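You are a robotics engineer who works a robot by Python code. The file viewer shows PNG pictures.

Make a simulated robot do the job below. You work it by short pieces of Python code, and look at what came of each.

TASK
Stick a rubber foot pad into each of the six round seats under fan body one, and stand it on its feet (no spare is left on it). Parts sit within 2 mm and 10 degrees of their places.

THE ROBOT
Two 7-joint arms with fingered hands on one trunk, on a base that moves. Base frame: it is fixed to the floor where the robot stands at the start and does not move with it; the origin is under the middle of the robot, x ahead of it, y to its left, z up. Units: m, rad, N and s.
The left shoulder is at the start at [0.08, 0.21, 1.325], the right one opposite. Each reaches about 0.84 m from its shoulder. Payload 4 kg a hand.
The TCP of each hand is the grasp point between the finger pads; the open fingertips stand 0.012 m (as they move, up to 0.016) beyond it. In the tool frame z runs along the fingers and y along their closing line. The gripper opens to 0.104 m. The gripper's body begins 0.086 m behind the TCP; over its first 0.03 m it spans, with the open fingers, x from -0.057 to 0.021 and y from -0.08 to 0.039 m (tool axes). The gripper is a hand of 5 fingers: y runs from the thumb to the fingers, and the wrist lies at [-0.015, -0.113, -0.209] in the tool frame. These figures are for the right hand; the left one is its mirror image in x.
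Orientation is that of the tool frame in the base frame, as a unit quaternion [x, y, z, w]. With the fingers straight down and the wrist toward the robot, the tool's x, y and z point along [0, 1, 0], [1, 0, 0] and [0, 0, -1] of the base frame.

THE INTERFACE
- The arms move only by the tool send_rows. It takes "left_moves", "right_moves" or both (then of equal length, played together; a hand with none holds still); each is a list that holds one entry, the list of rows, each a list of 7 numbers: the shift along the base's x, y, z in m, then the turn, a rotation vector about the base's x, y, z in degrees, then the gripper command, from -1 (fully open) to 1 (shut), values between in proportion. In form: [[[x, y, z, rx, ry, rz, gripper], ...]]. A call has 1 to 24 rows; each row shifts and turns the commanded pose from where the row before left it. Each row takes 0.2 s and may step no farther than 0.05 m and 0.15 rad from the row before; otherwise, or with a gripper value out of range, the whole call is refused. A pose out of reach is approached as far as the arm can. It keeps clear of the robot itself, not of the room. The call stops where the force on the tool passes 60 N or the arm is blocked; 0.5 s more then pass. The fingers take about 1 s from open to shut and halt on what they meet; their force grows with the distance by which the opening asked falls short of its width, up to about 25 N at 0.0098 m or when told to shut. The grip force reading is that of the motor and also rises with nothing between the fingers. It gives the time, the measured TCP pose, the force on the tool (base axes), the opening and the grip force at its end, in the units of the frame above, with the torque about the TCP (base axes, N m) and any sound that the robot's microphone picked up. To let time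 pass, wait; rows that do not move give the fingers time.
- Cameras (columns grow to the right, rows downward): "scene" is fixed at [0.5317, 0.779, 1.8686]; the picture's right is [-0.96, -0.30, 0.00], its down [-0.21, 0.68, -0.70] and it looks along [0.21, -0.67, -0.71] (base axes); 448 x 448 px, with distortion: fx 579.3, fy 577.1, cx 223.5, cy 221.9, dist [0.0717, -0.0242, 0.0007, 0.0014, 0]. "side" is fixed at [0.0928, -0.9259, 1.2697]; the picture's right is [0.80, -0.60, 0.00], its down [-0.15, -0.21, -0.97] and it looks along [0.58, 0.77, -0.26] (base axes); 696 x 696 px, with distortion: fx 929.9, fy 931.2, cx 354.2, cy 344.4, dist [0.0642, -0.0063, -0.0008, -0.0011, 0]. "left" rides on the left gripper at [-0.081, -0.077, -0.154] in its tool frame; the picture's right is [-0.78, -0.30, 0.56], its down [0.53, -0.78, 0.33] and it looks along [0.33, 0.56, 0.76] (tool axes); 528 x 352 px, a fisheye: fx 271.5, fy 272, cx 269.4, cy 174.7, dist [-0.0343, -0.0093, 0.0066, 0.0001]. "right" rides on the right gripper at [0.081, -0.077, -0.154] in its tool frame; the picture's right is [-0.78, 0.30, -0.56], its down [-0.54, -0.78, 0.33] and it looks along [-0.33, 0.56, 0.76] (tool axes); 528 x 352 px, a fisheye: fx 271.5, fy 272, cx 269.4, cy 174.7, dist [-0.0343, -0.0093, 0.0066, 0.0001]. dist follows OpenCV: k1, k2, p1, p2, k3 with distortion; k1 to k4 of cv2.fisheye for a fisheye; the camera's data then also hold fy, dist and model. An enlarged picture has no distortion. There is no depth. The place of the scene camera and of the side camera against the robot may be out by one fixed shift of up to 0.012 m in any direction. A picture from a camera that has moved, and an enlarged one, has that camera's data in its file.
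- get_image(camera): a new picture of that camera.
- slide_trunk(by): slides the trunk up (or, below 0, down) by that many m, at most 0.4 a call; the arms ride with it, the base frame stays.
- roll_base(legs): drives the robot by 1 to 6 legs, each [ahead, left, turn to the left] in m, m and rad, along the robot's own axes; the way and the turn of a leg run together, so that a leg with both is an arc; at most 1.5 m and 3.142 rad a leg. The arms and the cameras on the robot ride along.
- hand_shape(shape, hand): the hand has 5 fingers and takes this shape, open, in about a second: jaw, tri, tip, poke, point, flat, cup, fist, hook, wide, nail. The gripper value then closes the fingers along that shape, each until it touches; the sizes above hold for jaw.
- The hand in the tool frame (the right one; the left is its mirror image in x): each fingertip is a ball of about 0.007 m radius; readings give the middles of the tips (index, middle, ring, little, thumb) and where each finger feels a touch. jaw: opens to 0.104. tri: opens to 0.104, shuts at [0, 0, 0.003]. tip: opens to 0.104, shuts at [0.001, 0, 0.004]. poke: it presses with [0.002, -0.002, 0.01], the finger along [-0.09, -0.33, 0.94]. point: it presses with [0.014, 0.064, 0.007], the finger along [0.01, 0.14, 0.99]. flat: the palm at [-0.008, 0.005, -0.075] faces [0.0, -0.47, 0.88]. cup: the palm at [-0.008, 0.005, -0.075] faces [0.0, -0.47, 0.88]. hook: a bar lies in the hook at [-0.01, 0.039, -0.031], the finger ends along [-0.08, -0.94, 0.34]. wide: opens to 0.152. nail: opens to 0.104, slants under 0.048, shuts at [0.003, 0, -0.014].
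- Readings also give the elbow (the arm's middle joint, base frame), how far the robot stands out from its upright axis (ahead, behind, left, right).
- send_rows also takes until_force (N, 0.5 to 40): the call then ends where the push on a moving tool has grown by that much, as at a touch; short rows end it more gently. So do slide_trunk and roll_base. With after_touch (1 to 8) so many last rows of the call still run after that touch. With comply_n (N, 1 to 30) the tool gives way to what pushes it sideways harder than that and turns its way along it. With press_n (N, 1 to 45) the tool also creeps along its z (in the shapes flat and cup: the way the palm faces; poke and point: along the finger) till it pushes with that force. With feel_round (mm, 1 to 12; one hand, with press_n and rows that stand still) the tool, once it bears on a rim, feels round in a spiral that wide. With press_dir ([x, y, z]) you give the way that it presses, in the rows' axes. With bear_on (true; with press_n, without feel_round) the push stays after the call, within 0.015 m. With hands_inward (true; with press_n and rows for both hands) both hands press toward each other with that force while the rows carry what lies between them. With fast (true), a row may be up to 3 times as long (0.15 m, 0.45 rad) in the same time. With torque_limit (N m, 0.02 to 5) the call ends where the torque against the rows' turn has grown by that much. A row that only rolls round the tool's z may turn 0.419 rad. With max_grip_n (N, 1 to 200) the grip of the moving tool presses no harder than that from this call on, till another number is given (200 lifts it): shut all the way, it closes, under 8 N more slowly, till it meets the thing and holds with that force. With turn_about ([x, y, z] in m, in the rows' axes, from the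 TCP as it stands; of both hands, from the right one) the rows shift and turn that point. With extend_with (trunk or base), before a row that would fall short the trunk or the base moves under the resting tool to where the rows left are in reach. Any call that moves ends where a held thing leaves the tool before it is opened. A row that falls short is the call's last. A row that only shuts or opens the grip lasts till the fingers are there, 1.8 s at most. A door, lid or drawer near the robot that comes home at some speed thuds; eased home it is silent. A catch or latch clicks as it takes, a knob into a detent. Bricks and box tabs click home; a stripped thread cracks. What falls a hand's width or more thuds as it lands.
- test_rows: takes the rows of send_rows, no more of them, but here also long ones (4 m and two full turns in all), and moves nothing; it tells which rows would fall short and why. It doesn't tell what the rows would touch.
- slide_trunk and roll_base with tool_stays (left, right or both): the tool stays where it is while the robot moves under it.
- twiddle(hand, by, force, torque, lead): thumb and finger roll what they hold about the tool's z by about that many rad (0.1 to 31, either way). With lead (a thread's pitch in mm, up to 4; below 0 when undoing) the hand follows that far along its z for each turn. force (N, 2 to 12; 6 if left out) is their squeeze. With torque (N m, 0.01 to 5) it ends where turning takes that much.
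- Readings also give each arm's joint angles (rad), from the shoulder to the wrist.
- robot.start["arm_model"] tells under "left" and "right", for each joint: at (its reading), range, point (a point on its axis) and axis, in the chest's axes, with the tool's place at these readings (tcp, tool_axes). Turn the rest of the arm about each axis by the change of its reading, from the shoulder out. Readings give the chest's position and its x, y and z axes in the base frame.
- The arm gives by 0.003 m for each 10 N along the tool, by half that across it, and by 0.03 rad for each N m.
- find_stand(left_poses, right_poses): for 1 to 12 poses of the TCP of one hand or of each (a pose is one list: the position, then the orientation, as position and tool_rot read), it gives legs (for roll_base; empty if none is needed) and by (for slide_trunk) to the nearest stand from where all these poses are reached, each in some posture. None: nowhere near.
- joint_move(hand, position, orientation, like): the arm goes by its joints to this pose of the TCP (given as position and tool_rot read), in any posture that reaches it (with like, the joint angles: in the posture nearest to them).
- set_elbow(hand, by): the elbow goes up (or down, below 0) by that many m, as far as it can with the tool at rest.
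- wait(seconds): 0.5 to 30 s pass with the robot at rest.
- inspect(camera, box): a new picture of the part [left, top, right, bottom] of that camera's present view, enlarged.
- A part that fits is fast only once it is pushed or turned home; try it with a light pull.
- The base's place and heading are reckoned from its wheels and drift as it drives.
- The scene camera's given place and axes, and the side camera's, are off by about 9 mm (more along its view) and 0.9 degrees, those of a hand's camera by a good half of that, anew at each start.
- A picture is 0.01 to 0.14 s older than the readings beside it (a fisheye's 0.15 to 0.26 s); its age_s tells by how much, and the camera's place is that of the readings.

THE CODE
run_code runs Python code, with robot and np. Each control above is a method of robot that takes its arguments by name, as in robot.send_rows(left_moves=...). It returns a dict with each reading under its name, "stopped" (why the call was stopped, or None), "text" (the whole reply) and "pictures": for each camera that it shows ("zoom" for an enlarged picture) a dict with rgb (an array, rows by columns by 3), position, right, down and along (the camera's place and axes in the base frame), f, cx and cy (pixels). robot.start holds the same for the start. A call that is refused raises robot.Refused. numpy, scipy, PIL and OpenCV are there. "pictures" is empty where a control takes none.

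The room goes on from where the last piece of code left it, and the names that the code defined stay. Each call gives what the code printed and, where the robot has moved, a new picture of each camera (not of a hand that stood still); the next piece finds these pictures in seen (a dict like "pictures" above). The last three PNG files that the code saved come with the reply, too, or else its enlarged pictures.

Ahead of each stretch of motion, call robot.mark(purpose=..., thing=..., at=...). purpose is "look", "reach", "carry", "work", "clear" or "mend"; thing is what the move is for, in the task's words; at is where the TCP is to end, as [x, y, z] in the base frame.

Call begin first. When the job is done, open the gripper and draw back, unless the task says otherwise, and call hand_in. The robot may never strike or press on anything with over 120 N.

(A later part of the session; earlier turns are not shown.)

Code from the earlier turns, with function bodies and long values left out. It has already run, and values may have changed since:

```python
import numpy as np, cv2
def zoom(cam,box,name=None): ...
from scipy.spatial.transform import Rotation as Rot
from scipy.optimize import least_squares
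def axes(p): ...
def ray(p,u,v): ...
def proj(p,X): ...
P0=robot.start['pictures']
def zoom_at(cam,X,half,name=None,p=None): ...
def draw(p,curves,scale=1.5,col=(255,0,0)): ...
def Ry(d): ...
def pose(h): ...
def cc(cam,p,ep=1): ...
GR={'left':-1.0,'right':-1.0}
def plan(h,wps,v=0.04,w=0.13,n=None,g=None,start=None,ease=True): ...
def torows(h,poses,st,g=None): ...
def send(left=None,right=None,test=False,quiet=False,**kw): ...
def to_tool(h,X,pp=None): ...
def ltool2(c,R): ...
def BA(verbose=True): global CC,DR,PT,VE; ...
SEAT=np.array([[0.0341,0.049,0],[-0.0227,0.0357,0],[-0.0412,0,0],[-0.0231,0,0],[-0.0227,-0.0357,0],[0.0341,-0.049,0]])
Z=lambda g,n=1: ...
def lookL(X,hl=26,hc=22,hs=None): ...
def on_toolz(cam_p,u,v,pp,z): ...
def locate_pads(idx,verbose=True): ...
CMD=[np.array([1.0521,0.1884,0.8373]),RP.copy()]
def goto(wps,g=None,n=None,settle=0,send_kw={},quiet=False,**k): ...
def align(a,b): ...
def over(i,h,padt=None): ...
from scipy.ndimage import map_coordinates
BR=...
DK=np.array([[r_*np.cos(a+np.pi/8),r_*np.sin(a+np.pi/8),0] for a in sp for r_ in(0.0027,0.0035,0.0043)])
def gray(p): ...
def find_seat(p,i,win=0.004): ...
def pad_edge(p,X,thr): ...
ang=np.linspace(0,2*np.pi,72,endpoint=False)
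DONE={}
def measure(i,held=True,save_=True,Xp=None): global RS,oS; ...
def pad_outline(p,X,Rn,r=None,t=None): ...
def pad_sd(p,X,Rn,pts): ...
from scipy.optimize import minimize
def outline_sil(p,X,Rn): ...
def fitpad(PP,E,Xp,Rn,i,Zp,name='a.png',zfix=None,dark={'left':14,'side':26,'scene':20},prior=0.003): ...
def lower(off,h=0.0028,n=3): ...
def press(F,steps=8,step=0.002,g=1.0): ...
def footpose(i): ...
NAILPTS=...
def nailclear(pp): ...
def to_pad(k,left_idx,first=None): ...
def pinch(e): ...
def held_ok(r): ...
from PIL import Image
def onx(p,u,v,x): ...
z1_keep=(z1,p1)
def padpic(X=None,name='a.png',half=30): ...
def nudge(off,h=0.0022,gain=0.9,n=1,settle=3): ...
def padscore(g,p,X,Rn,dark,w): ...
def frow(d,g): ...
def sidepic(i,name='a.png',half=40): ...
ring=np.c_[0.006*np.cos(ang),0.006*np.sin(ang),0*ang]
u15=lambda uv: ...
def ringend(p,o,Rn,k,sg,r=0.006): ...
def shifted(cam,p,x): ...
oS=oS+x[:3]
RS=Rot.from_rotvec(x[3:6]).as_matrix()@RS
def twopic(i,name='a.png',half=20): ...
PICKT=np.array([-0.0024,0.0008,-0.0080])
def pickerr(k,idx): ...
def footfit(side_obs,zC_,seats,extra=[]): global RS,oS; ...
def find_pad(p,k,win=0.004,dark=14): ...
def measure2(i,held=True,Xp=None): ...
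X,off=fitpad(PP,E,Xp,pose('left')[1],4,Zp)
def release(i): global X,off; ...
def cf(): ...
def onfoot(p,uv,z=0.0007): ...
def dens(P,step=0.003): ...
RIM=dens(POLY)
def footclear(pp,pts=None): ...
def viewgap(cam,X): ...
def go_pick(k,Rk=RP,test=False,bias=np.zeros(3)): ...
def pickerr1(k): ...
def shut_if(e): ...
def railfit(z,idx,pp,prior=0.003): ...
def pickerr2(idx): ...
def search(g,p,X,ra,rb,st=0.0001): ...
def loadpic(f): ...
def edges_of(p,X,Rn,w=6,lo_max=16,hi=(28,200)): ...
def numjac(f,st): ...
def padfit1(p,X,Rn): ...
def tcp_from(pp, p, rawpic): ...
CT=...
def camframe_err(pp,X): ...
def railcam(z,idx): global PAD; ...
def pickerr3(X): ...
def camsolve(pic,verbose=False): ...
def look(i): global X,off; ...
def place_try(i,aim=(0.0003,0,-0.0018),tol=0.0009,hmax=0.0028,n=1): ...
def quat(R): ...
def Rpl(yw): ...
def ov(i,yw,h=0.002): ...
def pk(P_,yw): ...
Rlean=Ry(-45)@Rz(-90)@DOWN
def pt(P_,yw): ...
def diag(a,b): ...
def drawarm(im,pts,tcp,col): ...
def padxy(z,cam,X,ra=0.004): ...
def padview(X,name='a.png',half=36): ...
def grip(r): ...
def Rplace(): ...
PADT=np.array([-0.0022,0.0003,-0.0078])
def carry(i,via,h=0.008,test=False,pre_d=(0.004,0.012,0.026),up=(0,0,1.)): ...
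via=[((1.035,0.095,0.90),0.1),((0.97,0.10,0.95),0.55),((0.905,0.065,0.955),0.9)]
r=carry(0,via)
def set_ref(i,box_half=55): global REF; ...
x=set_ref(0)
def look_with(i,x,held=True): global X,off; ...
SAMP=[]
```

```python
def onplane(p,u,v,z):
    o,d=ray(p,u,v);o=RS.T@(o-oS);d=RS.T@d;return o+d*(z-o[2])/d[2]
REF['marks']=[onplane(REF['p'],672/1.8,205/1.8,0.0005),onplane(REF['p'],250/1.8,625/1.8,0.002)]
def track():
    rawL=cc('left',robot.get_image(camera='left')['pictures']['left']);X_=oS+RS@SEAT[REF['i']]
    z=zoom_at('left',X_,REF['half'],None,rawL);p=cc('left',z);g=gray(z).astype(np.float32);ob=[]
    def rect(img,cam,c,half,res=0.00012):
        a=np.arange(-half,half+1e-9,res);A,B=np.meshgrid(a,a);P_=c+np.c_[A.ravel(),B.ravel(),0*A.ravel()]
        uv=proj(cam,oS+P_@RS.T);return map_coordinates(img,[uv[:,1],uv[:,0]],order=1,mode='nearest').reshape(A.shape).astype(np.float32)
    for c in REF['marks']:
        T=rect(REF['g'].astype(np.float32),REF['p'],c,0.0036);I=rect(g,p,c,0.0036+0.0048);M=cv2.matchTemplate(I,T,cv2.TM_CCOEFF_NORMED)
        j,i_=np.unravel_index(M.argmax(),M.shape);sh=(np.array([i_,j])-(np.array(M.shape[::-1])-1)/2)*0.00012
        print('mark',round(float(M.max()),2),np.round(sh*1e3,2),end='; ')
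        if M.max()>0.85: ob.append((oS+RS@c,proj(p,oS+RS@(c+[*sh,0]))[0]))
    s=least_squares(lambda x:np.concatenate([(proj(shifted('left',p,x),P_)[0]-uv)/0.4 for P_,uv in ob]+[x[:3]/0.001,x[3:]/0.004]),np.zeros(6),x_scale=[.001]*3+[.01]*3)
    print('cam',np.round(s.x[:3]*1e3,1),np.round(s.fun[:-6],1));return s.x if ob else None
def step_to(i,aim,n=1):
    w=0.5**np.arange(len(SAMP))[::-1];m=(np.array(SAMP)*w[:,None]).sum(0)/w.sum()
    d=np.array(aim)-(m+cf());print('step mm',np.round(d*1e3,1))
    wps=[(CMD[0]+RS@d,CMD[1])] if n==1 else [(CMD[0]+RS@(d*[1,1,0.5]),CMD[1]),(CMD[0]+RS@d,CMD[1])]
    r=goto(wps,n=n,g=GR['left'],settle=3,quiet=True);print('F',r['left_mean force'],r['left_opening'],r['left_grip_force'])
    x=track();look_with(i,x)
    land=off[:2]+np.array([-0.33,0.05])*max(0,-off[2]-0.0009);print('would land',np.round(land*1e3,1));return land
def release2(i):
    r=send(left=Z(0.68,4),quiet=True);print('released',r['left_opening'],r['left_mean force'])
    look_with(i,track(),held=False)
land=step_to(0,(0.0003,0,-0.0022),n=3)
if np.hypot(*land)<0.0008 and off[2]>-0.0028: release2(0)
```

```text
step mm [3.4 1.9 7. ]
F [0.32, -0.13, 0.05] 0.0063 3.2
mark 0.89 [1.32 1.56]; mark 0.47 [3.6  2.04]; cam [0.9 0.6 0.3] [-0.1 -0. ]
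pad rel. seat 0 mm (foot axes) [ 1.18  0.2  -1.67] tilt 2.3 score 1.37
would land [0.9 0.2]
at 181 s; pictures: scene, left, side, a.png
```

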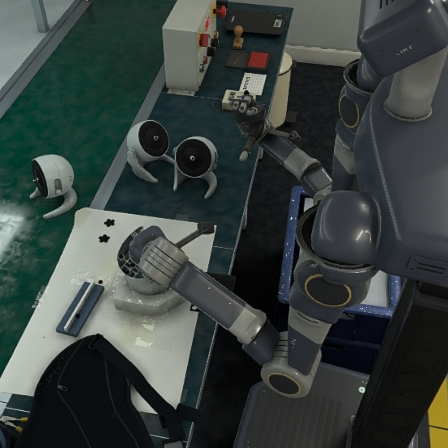

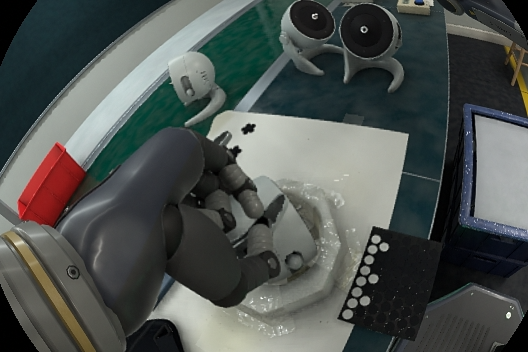

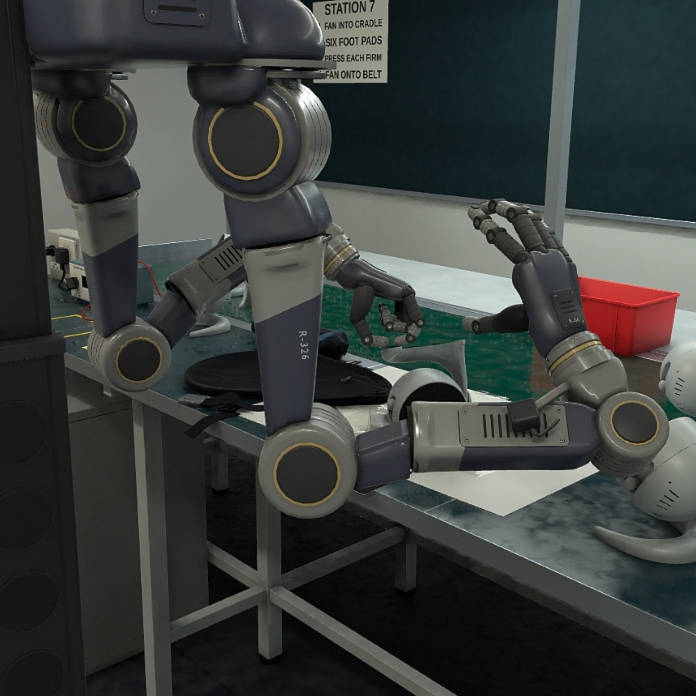

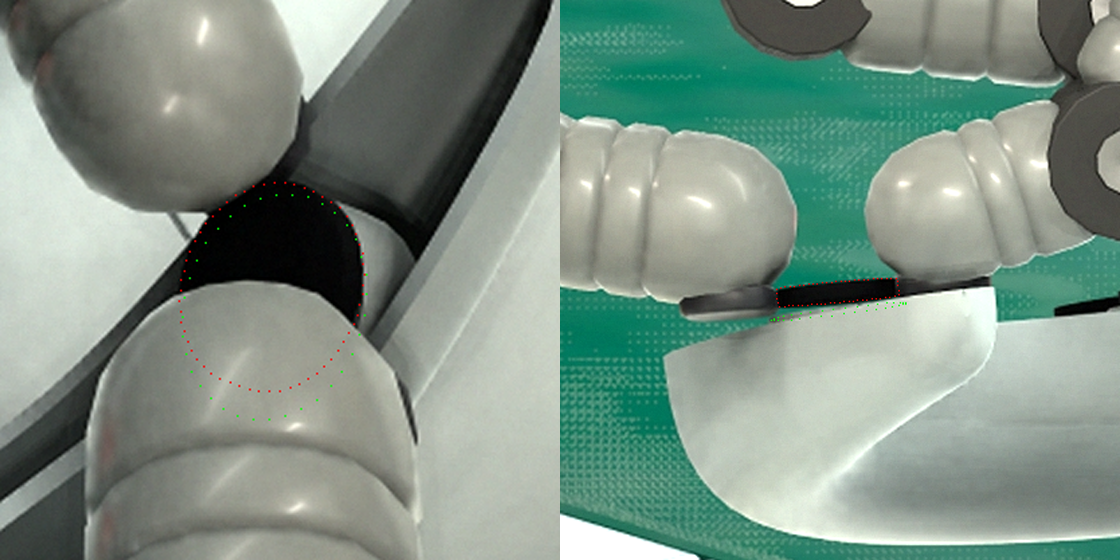

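```python
release2(0)
```

```text
released 0.0166 [0.01, 0.05, -0.12]
mark 0.89 [1.2  1.56]; mark 0.48 [3.24 2.04]; cam [0.9 0.5 0.3] [-0.1 -0. ]
pad rel. seat 0 mm (foot axes) [ 1.27  0.36 -1.14] tilt 2.3 score 1.79
at 182 s; pictures: scene, left, side, b.png
```

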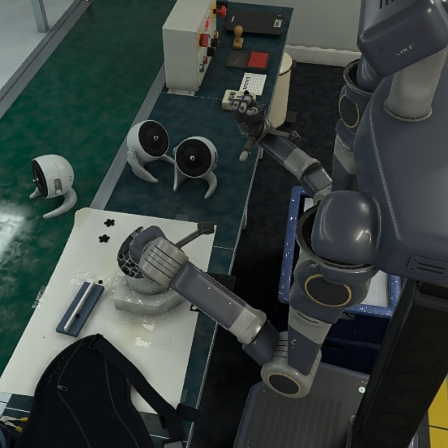

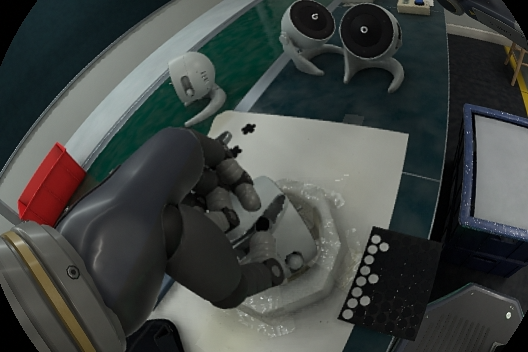

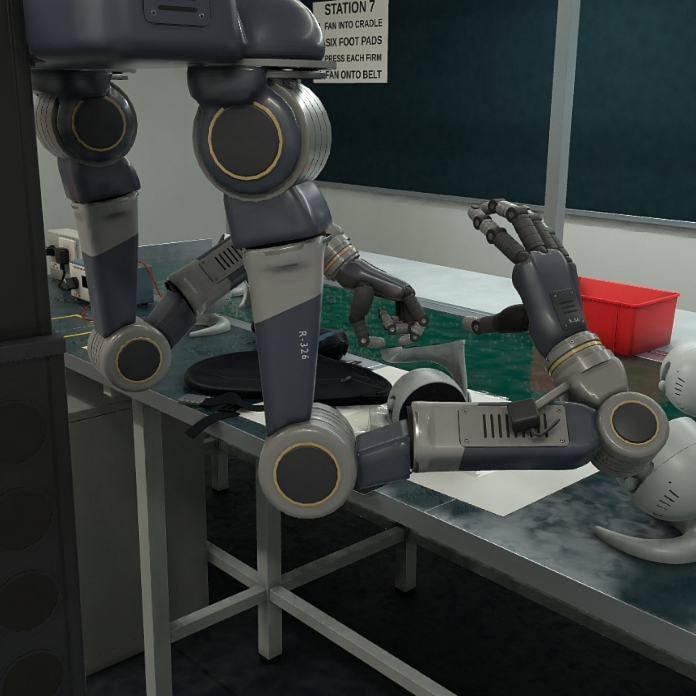

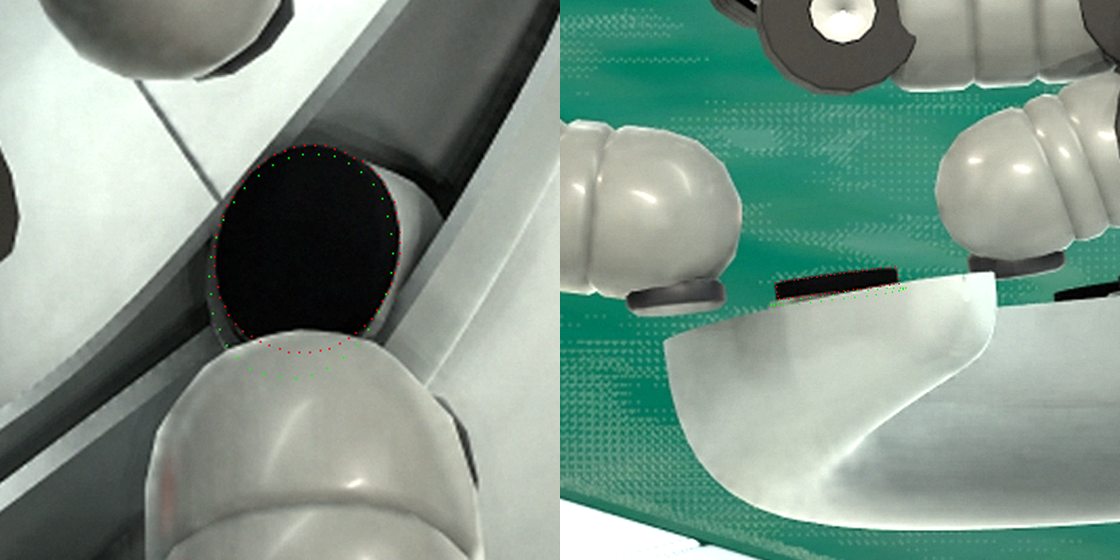

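```python
x=track();rawL=cc('left',robot.get_image(camera='left')['pictures']['left'])
z=zoom_at('left',oS+RS@SEAT[0],20,None,shifted('left',rawL,x));p=shifted('left',cc('left',z),x)
q=dict(p);q['rgb']=np.clip((z['rgb']/255.0)**0.6*330,0,255).astype(np.uint8)
c=oS+RS@SEAT[0];u,v=proj(p,c)[0];print(u,v,p['f'])
im=draw(q,[c+ring[::3]@RS.T],scale=3.0);Image.fromarray(im[int(v*3)-400:int(v*3)+400,int(u*3)-400:int(u*3)+400]).save('a.png')
```

```text
mark 0.89 [1.2  1.56]; mark 0.48 [3.24 2.04]; cam [0.9 0.5 0.3] [-0.1 -0. ]
265.13455361420495 261.68425244930324 1969.7
at 182 s; pictures: a.png
```

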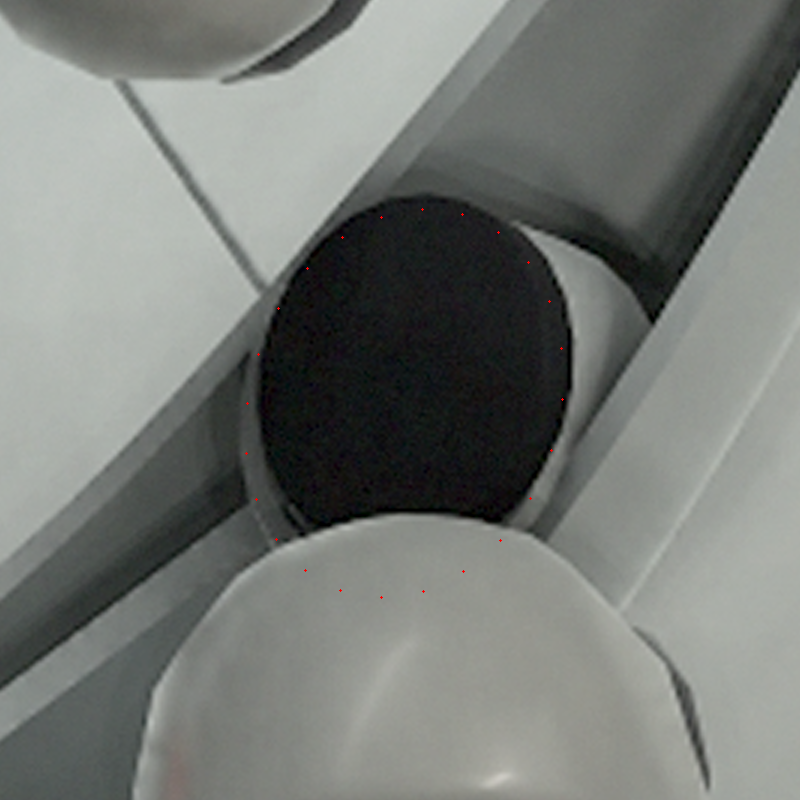

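```python
DONE[0]=np.array([0.00125,0.00035,-0.001])
zsL=zoom_at('scene',[1.0455,0.155,0.7975],12,None,cc('scene',P0['scene']));psL=cc('scene',zsL)
z1_,p1_=z1_keep;p1_=dict(p1_);p1_['rgb']=z1_['rgb']
gA=cv2.GaussianBlur(z1_['rgb'].astype(np.float32).max(2),(0,0),0.7);gB=cv2.GaussianBlur(zsL['rgb'].astype(np.float32).max(2),(0,0),0.7)
def leanpose(x):
    th=x[1];Rn=Ry(-np.degrees(th))
    X_=np.array([1.0497-(0.0054*np.cos(th)+0.00075*np.sin(th))+x[2],x[0],0.793+0.0054*np.sin(th)+0.00075*np.cos(th)+x[3]]);return X_,Rn
def cst(x,w):
    X_,Rn=leanpose(x);return -padscore(gA,p1_,X_,Rn,20,w)-padscore(gB,psL,X_,Rn,28,w)+0.02*(x[2]**2+x[3]**2)/0.0005**2
for th0 in(35,45,55):
    x=np.array([0.155,np.radians(th0),0,0]);scl=np.array([.001,.1,.001,.001])
    for w in(4,2,1.2):
        m=minimize(lambda y:cst(y*scl,w),x/scl,method='Nelder-Mead',options=dict(initial_simplex=np.r_[[x/scl],x/scl+np.eye(4)*0.2*w],xatol=.01,fatol=1e-4));x=m.x*scl
    print(round(-m.fun,3),x[0],np.degrees(x[1]),x[2:]*1e3)
XL,RL_=leanpose(x);print(XL,RL_[:,2])
ims=[]
for p_,zz in((p1_,z1_),(psL,zsL)):
    q=dict(p_);q['rgb']=np.clip(zz['rgb']*4.0,0,255).astype(np.uint8);u,v=proj(q,XL)[0];s_=4.0
    rr=np.c_[0.0054*np.cos(ang),0.0054*np.sin(ang),0*ang+0.00075][::3]
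    im=draw(q,[XL+rr@RL_.T],scale=s_);ims.append(im[int(v*s_)-300:int(v*s_)+300,int(u*s_)-300:int(u*s_)+300])
Image.fromarray(np.hstack(ims)).save('a.png')
zz=zoom('side',[170,320,400,440]);Image.fromarray(np.clip(zz['rgb']*2.5,0,255).astype(np.uint8)).save('b.png')
```

```text
1.013 0.15498036742932828 38.7087830107339 [0.5003 0.2818]
1.013 0.1549796145174398 38.73029486361364 [0.4988 0.2812]
1.013 0.1549802761398013 38.67728976232326 [0.5002 0.2876]
[1.0455 0.155  0.7972] [-0.6249 -0.      0.7807]
at 182 s; pictures: a.png, b.png
```

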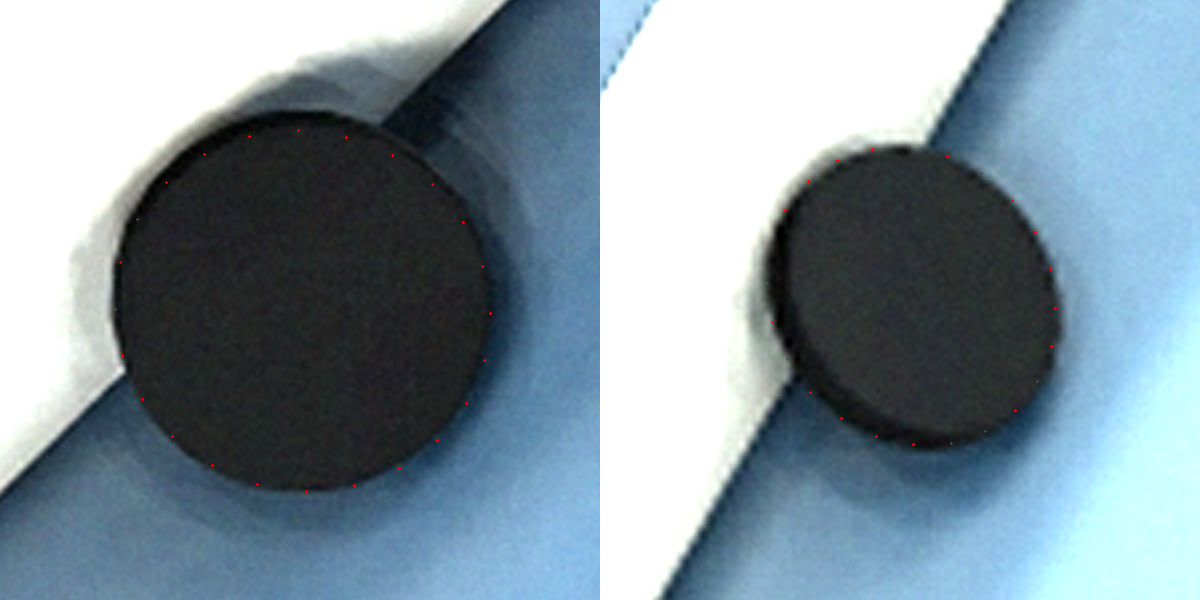

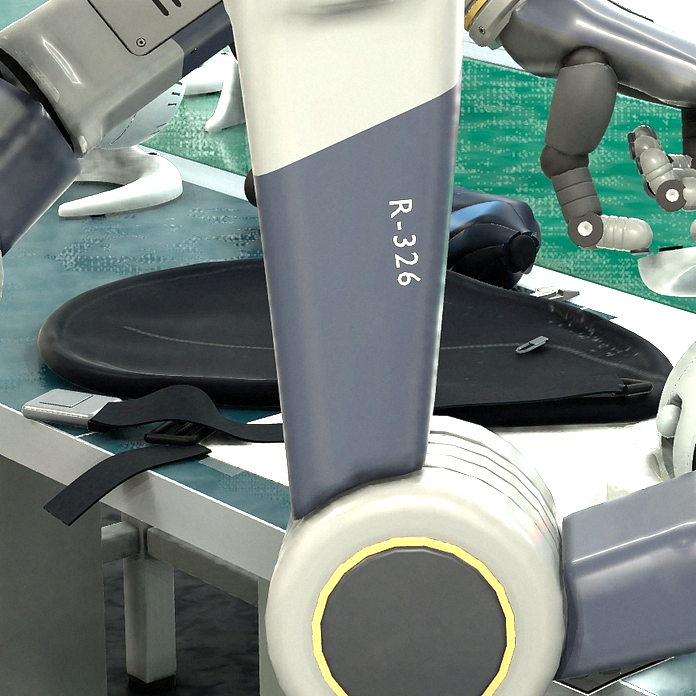

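```python
XL=np.array([1.0453,0.155,0.7974])
NT=np.array([-0.002,0.0003,-0.0078])
t=XL-Rlean@NT-Rlean[:,2]*0.006
robot.mark(purpose='mend',thing='rubber foot pad',at=list(XL))
p0,R0=CMD[0].copy(),CMD[1]
sl=lambda f:Rot.from_rotvec(f*Rot.from_matrix(Rlean@R0.T).as_rotvec()).as_matrix()@R0
pre=[(p0-RS[:,2]*0.005,R0),(p0-RS[:,2]*0.018,R0)]
wps=[(np.array([0.915,0.11,0.94]),sl(0.3)),(np.array([0.975,0.15,0.88]),sl(0.8)),(t-Rlean[:,2]*0.03,Rlean),(t,Rlean)]
poses,_=plan('left',wps,start=pre[-1]);poses=pre+poses
print([int(footclear(q).min()*1e3) for q in poses]);print('lowest',[round(float(((q[0]+NAILPTS[:,:3]@q[1].T)[10:,2]-NAILPTS[10:,3]).min()),3) for q in poses])
rows=torows('left',poses,tuple(CMD),[0.68,0.68]+[0.72]*(len(poses)-2))
print(robot.test_rows(left_moves=[rows])['text'])
```

```text
[4, 17, 23, 32, 38, 43, 44, 40, 31, 23, 17, 12, 35, 67, 79]
lowest [0.99, 1.003, 1.005, 1.008, 1.011, 1.011, 1.008, 1.0, 0.987, 0.971, 0.949, 0.917, 0.878, 0.844, 0.833]
every row is in reach
left fingertips at the last pose, as now bent (base frame): [[1.037, 0.14, 0.804], [1.02, 0.16, 0.838], [1.026, 0.163, 0.855], [1.03, 0.164, 0.867], [1.035, 0.172, 0.806]]
at 182 s; pictures: scene, side
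```

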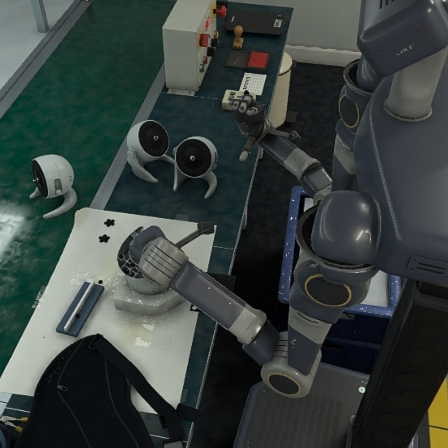

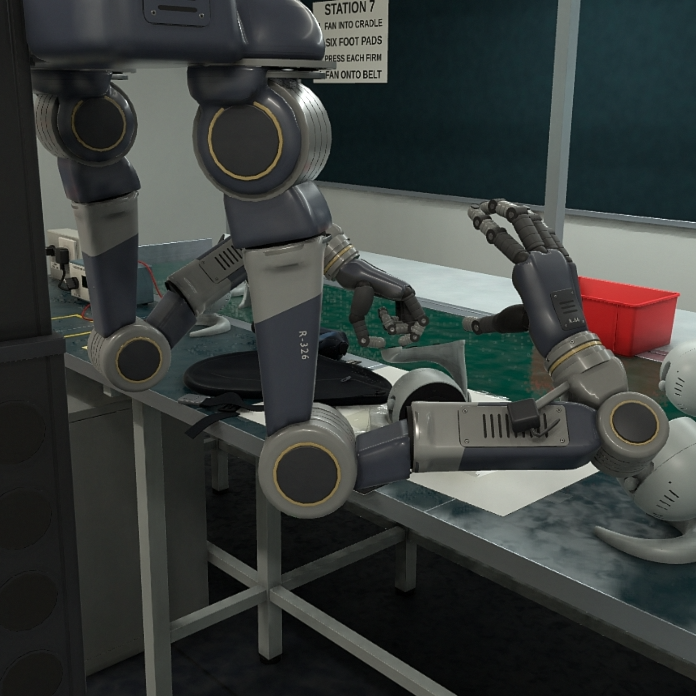

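```python
wps=[(np.array([0.92,0.125,0.945]),sl(0.3)),(np.array([0.99,0.168,0.885]),sl(0.8)),(t-Rlean[:,2]*0.03,Rlean),(t,Rlean)]
poses,_=plan('left',wps,start=pre[-1]);poses=pre+poses
cl=[int(footclear(q).min()*1e3) for q in poses];print(cl);assert min(cl[2:])>20
r=send(left=torows('left',poses,tuple(CMD),[0.68,0.68]+[0.72]*(len(poses)-2))+Z(0.72,3),quiet=True);CMD[0],CMD[1]=poses[-1]
grip(r);print(np.round((pose('left')[0]-CMD[0])*1e3,1))
def leanlook():
    raw,z,zs=padview(XL);p=cc('left',z);g=cv2.GaussianBlur(z['rgb'].astype(np.float32).max(2),(0,0),0.8);Rn=Ry(-45)
    b=max(((padscore(g,p,XL+Rn@[a,b,0],Rn,20,3),a,b) for a in np.arange(-.005,.005,.0004) for b in np.arange(-.005,.005,.0004)))
    b=max(((padscore(g,p,XL+Rn@[a+b[1],c+b[2],0],Rn,20,1.2),a+b[1],c+b[2]) for a in np.arange(-.0004,.00041,.0001) for c in np.arange(-.0004,.00041,.0001)))
    Xs=XL+Rn@[b[1],b[2],0];v=camframe_err(raw,Xs)+PICKT-[-0.0013,0.0019,0.0006];print('score',round(b[0],2),np.round((Xs-XL)*1e3,1),'pad in tool',np.round(v*1e3,1));return v
v=leanlook()
```

```text
[4, 17, 26, 39, 47, 54, 57, 54, 50, 46, 38, 29, 38, 68, 79]
None 0.0158 0.0 None [0.2, 0.5, -0.5] [-0.0031, 0.0147, -0.0125] [-0.0021, -0.0146, -0.0155] [1.0485 0.1579 0.7972]
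[ 0.5  2.6 -0.3]
score 0.51 [ 0.7 -2.3  0.7] pad in tool [-1.5  3.9 -2.8]
at 186 s; pictures: scene, left, side, a.png
```

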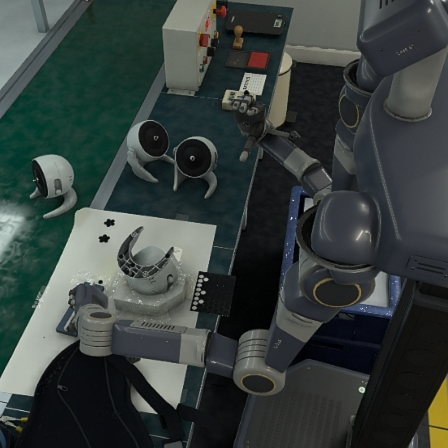

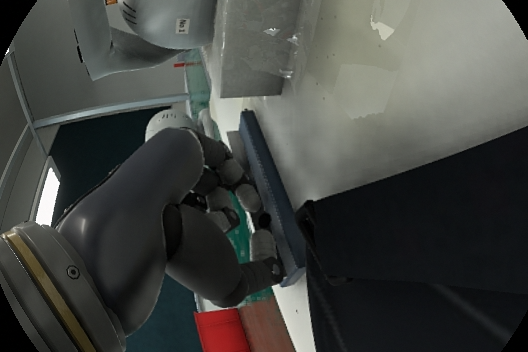

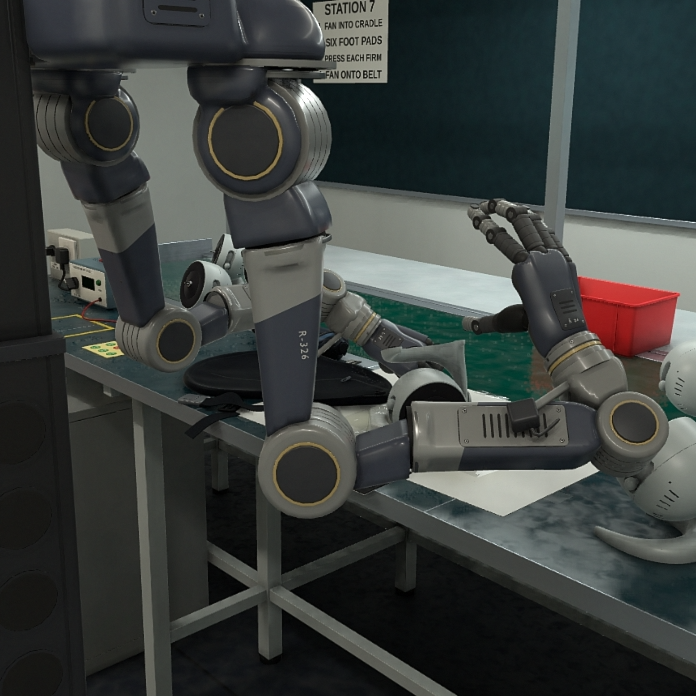

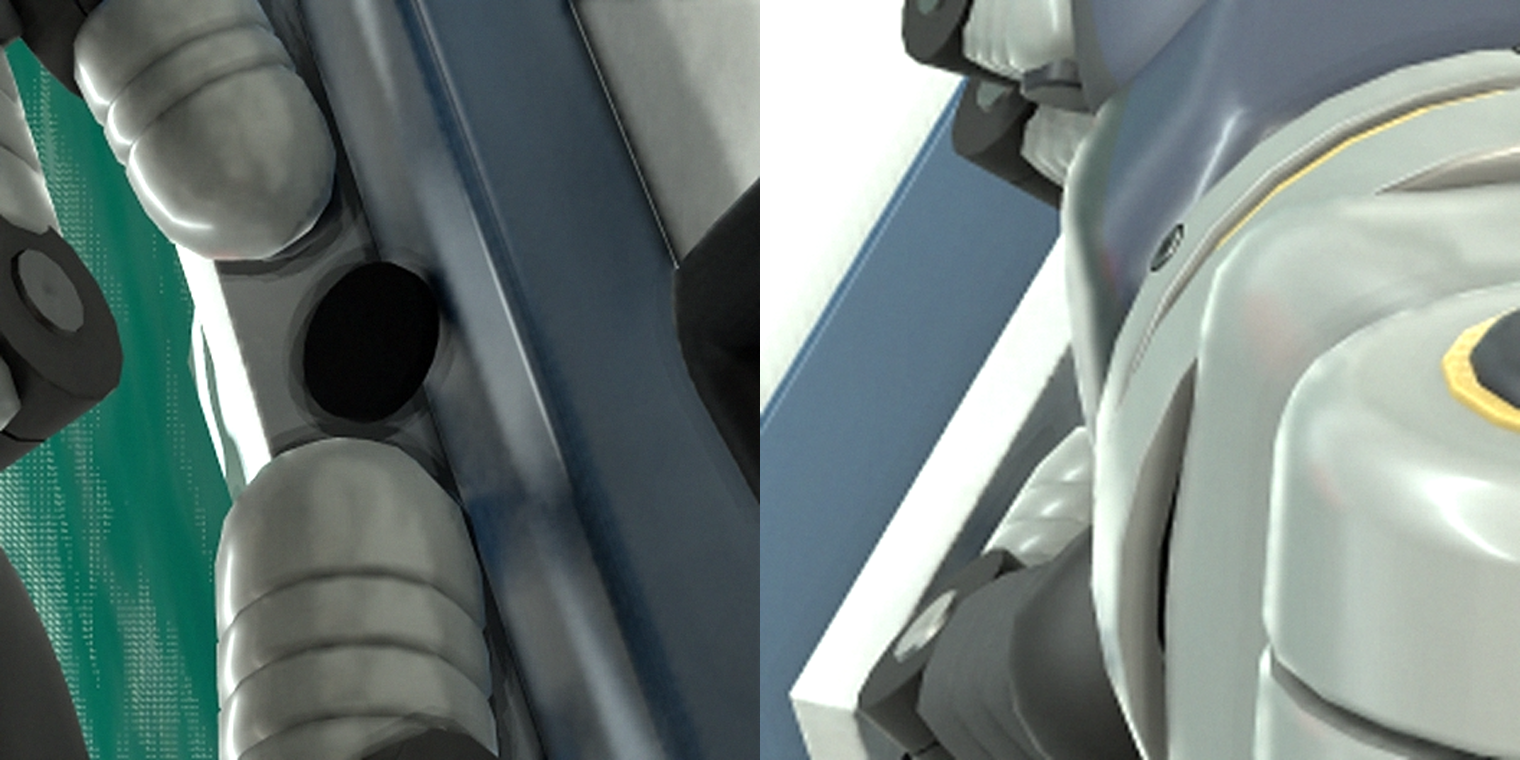

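```python
def scene_pads(idx,name='b.png'):
    z=zoom('scene',[112,228,187,303]);p=cc('scene',z);sh=[]
    for k in range(6):
        if k not in DONE:
            f_=find_seat(p,k,0.003)
            if f_ and f_[1]>3: sh.append(f_[0]-proj(p,oS+RS@SEAT[k])[0])
    sh=np.mean(sh,0) if sh else np.zeros(2);print('seat shift px',np.round(sh,2))
    p=dict(p);p['cx']+=sh[0];p['cy']+=sh[1];g=cv2.GaussianBlur(z['rgb'].astype(np.float32).max(2),(0,0),0.6)
    for k in idx:
        f=lambda a,b,w:padscore(g,p,oS+RS@(SEAT[k]+[a,b,-0.001]),RS,24,w)
        b=max((f(a,b,2),a,b) for a in np.arange(-.003,.0031,.0003) for b in np.arange(-.003,.0031,.0003))
        b=max((f(a+b[1],c+b[2],1.0),a+b[1],c+b[2]) for a in np.arange(-.0003,.00031,.00005) for c in np.arange(-.0003,.00031,.00005))
        print('pad',k,'score',round(b[0],2),np.round(np.array(b[1:])*1e3,2))
    q=dict(p);q['rgb']=np.clip(z['rgb']*1.8,0,255).astype(np.uint8)
    if name: Image.fromarray(draw(q,[oS+(SEAT[k]+ring[::4]*1.04)@RS.T for k in range(6)],scale=2.2)).save(name)
scene_pads([0,2,3,4])
r=goto([(CMD[0]+Rlean@np.array([0.0003,0.0033,0.0028]),Rlean)],n=2,g=0.72,settle=3,quiet=True);grip(r)
v=leanlook()
```

```text
seat shift px [0.49 0.09]
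pad 0 score 0.86 [1.15 0.4 ]
pad 2 score 0.81 [-1.1   0.35]
pad 3 score 0.86 [ 0.1 -0.2]
pad 4 score 0.9 [-0.1  0.3]
None 0.0158 0.0 None [-0.1, 0.1, 0.3] [-0.0031, 0.0147, -0.0125] [-0.0021, -0.0146, -0.0155] [1.0502 0.1529 0.7957]
score 0.36 [ 0.1 -1.1  0.1] pad in tool [-2.9 -0.9 -5.2]
at 187 s; pictures: scene, left, side, b.png, a.png
```

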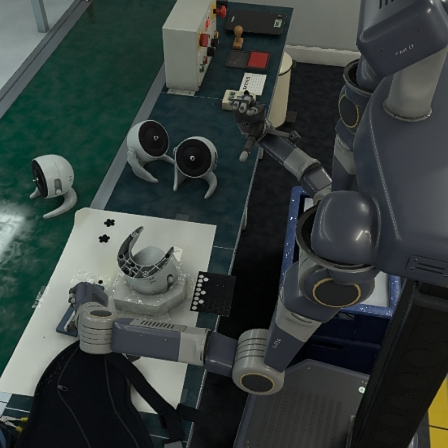

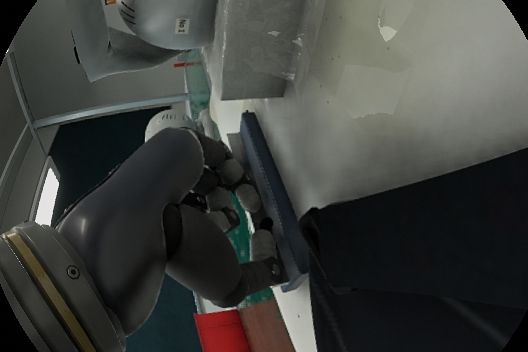

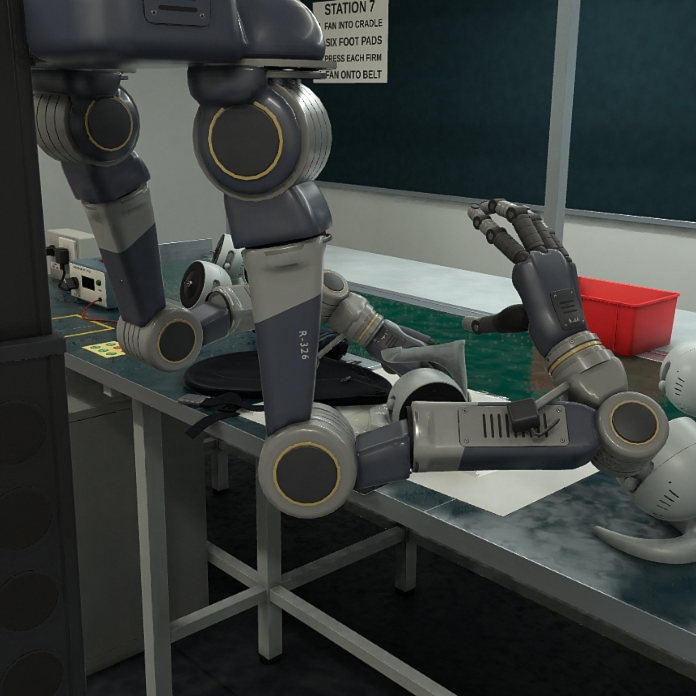

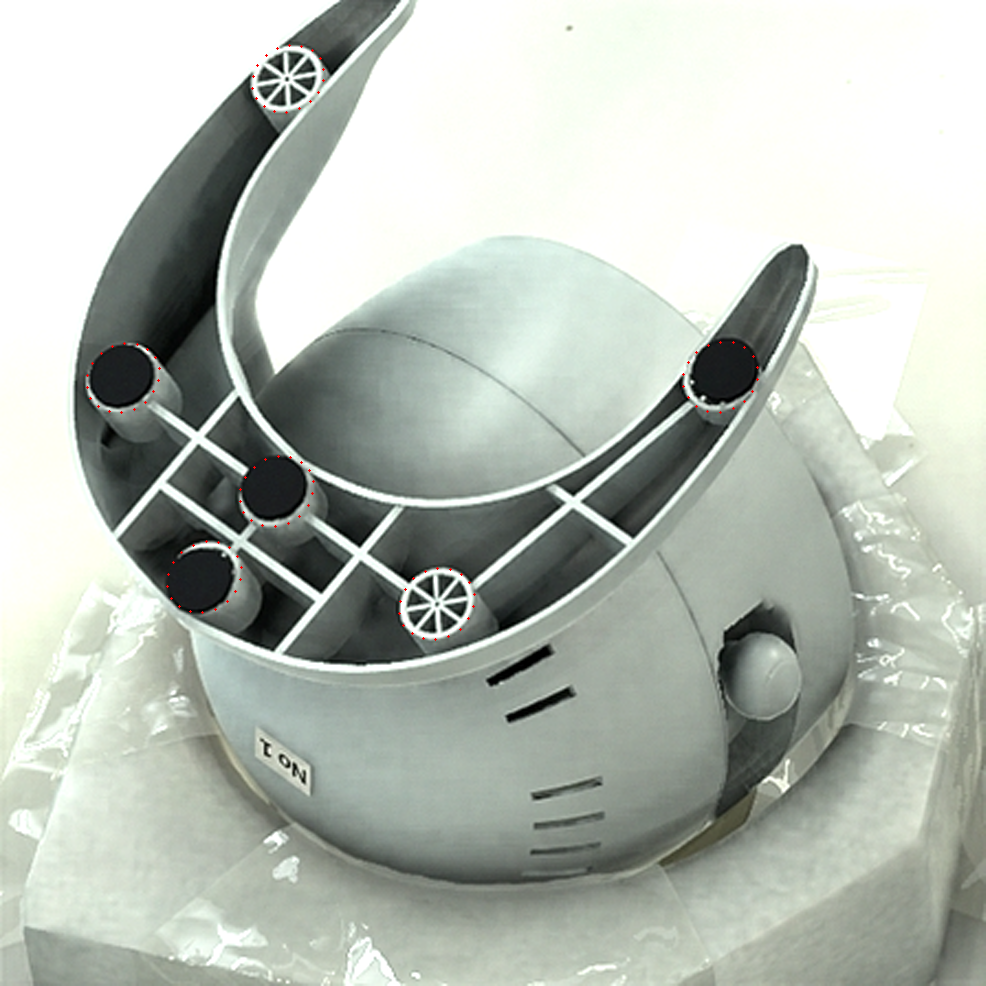

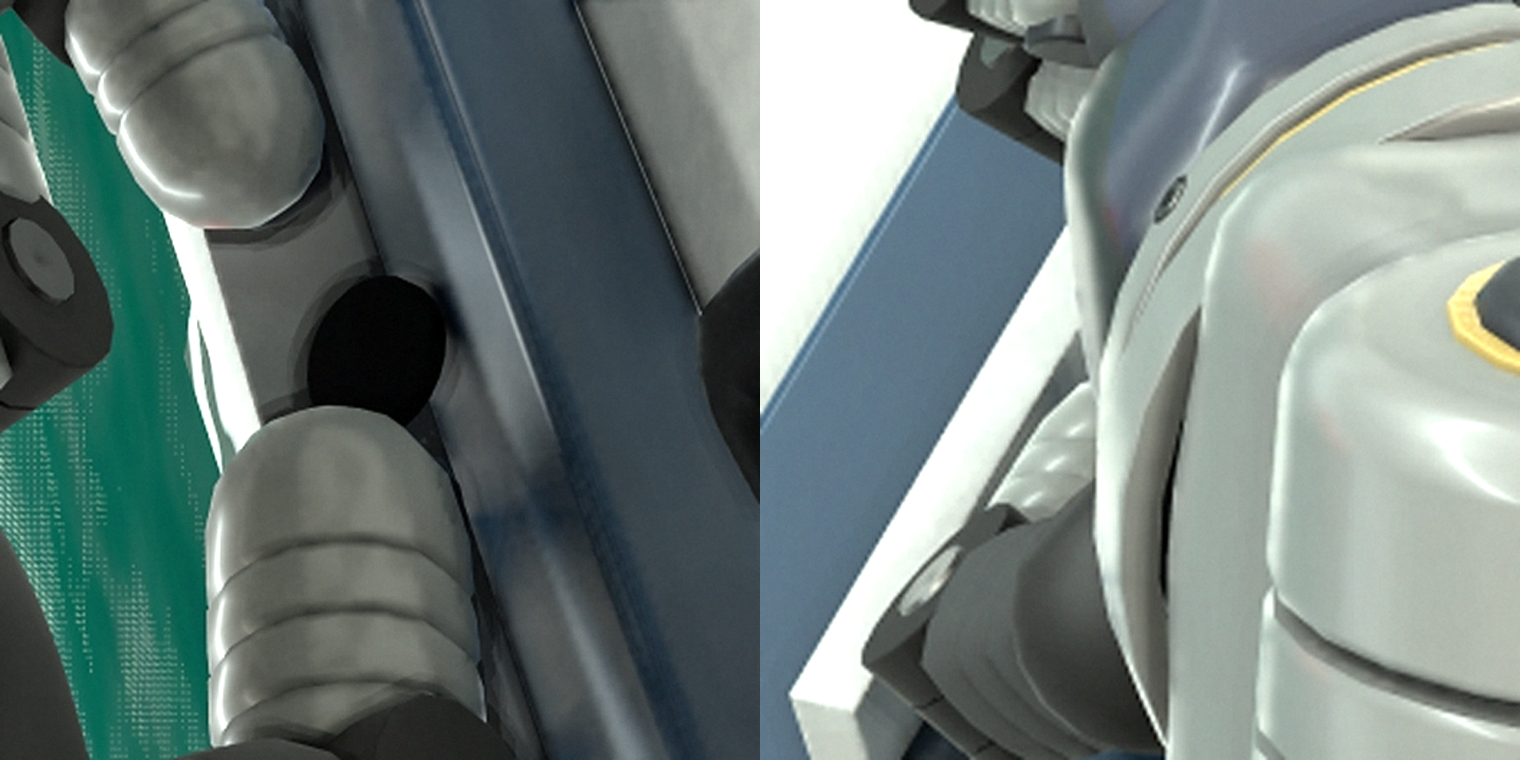

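```python
r=goto([(CMD[0]+Rlean@np.array([-0.0007,-0.0009,0.001]),Rlean)],n=1,g=0.72,settle=1,quiet=True)
r=send(left=Z(0.72,5),press_n=2,quiet=True);grip(r);print(r['left_mean force'],Rlean.T@np.array(r['left_mean force']))
v=leanlook()
```

```text
None 0.0145 0.1 [[0.0016, 0.0176, -0.008], None, None, None, [-0.0082, -0.0102, -0.0079]] [-1.6, 0.2, 1.8] [-0.0029, 0.014, -0.0133] [-0.0016, -0.0153, -0.0159] [1.0521 0.1539 0.7927]
[-0.71, -0.06, -0.05] [-0.5374  0.06   -0.4667]
score 0.36 [-0.1  0.1 -0.1] pad in tool [-1.7 -0.4 -8.5]
at 189 s; pictures: scene, left, side, a.png
```

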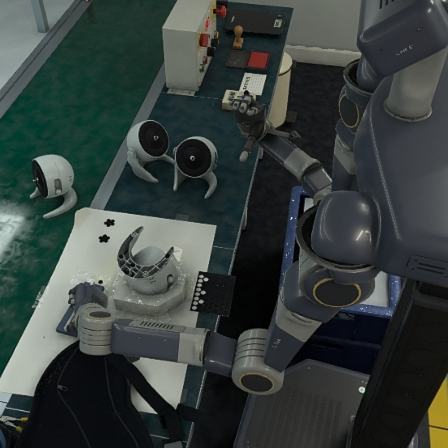

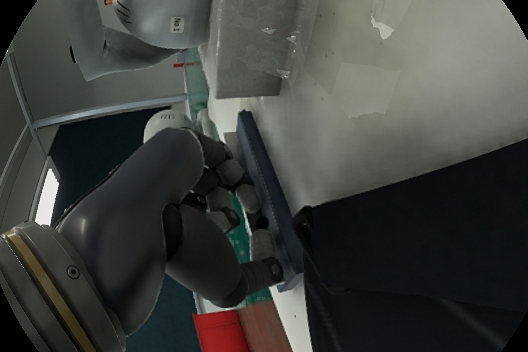

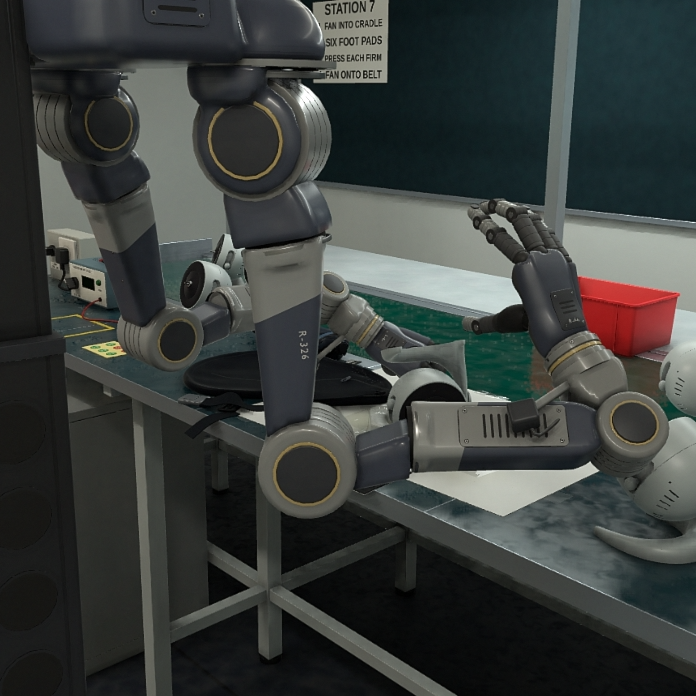

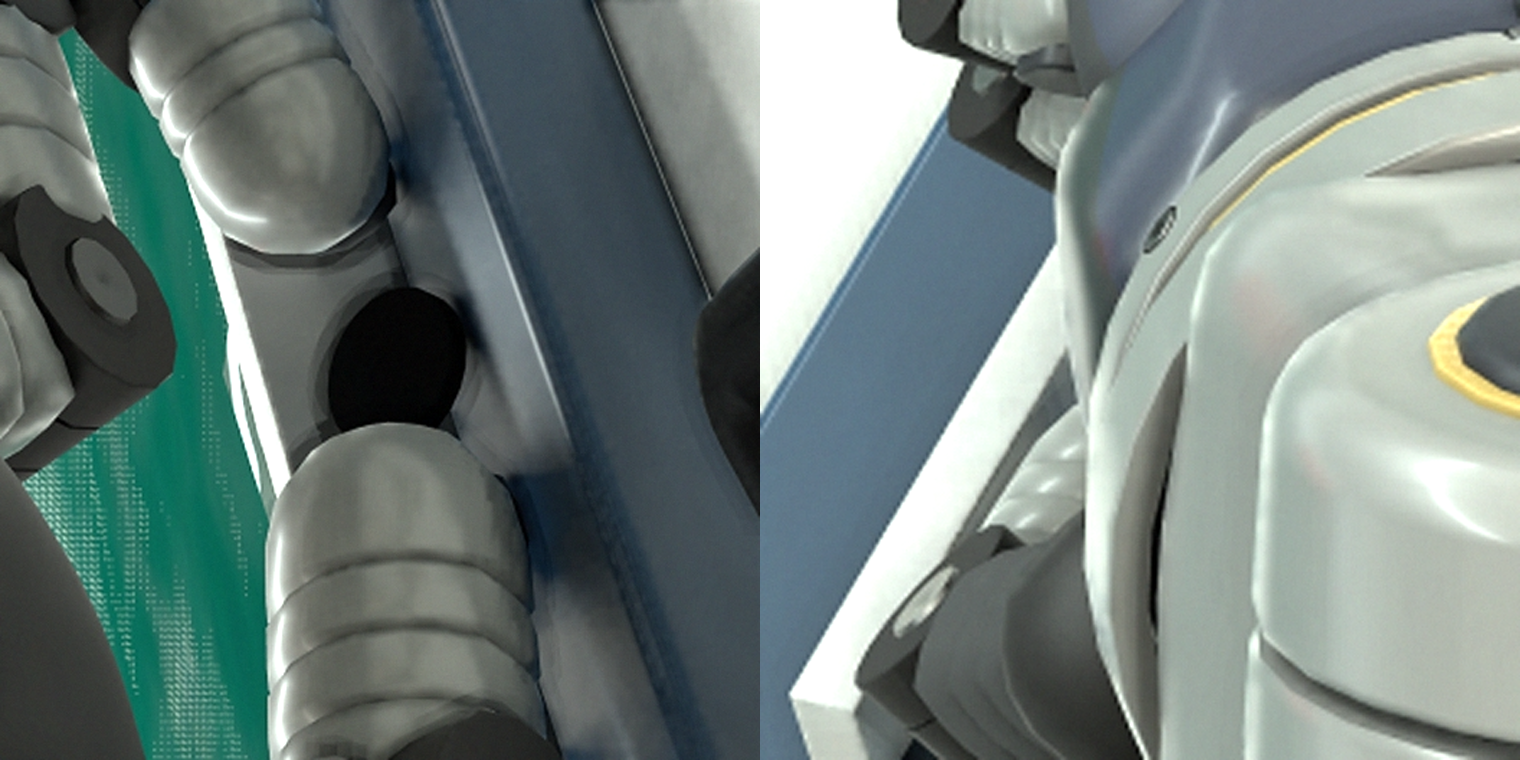

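```python
r=send(left=Z(1.0),max_grip_n=5,quiet=True);grip(r)
if r['left_opening']>0.0072:
    r=send(left=Z(1.0,4),quiet=True);grip(r)
z=padpic()
```

```text
None 0.0061 3.4 [[-0.0045, 0.0057, -0.0063], None, None, None, [-0.0049, -0.005, -0.009]] [-2.0, -1.8, 2.6] [-0.0036, 0.0096, -0.0134] [-0.0035, -0.0109, -0.0155] [1.0512 0.1524 0.7932]
at 190 s; pictures: scene, left, side, a.png
```

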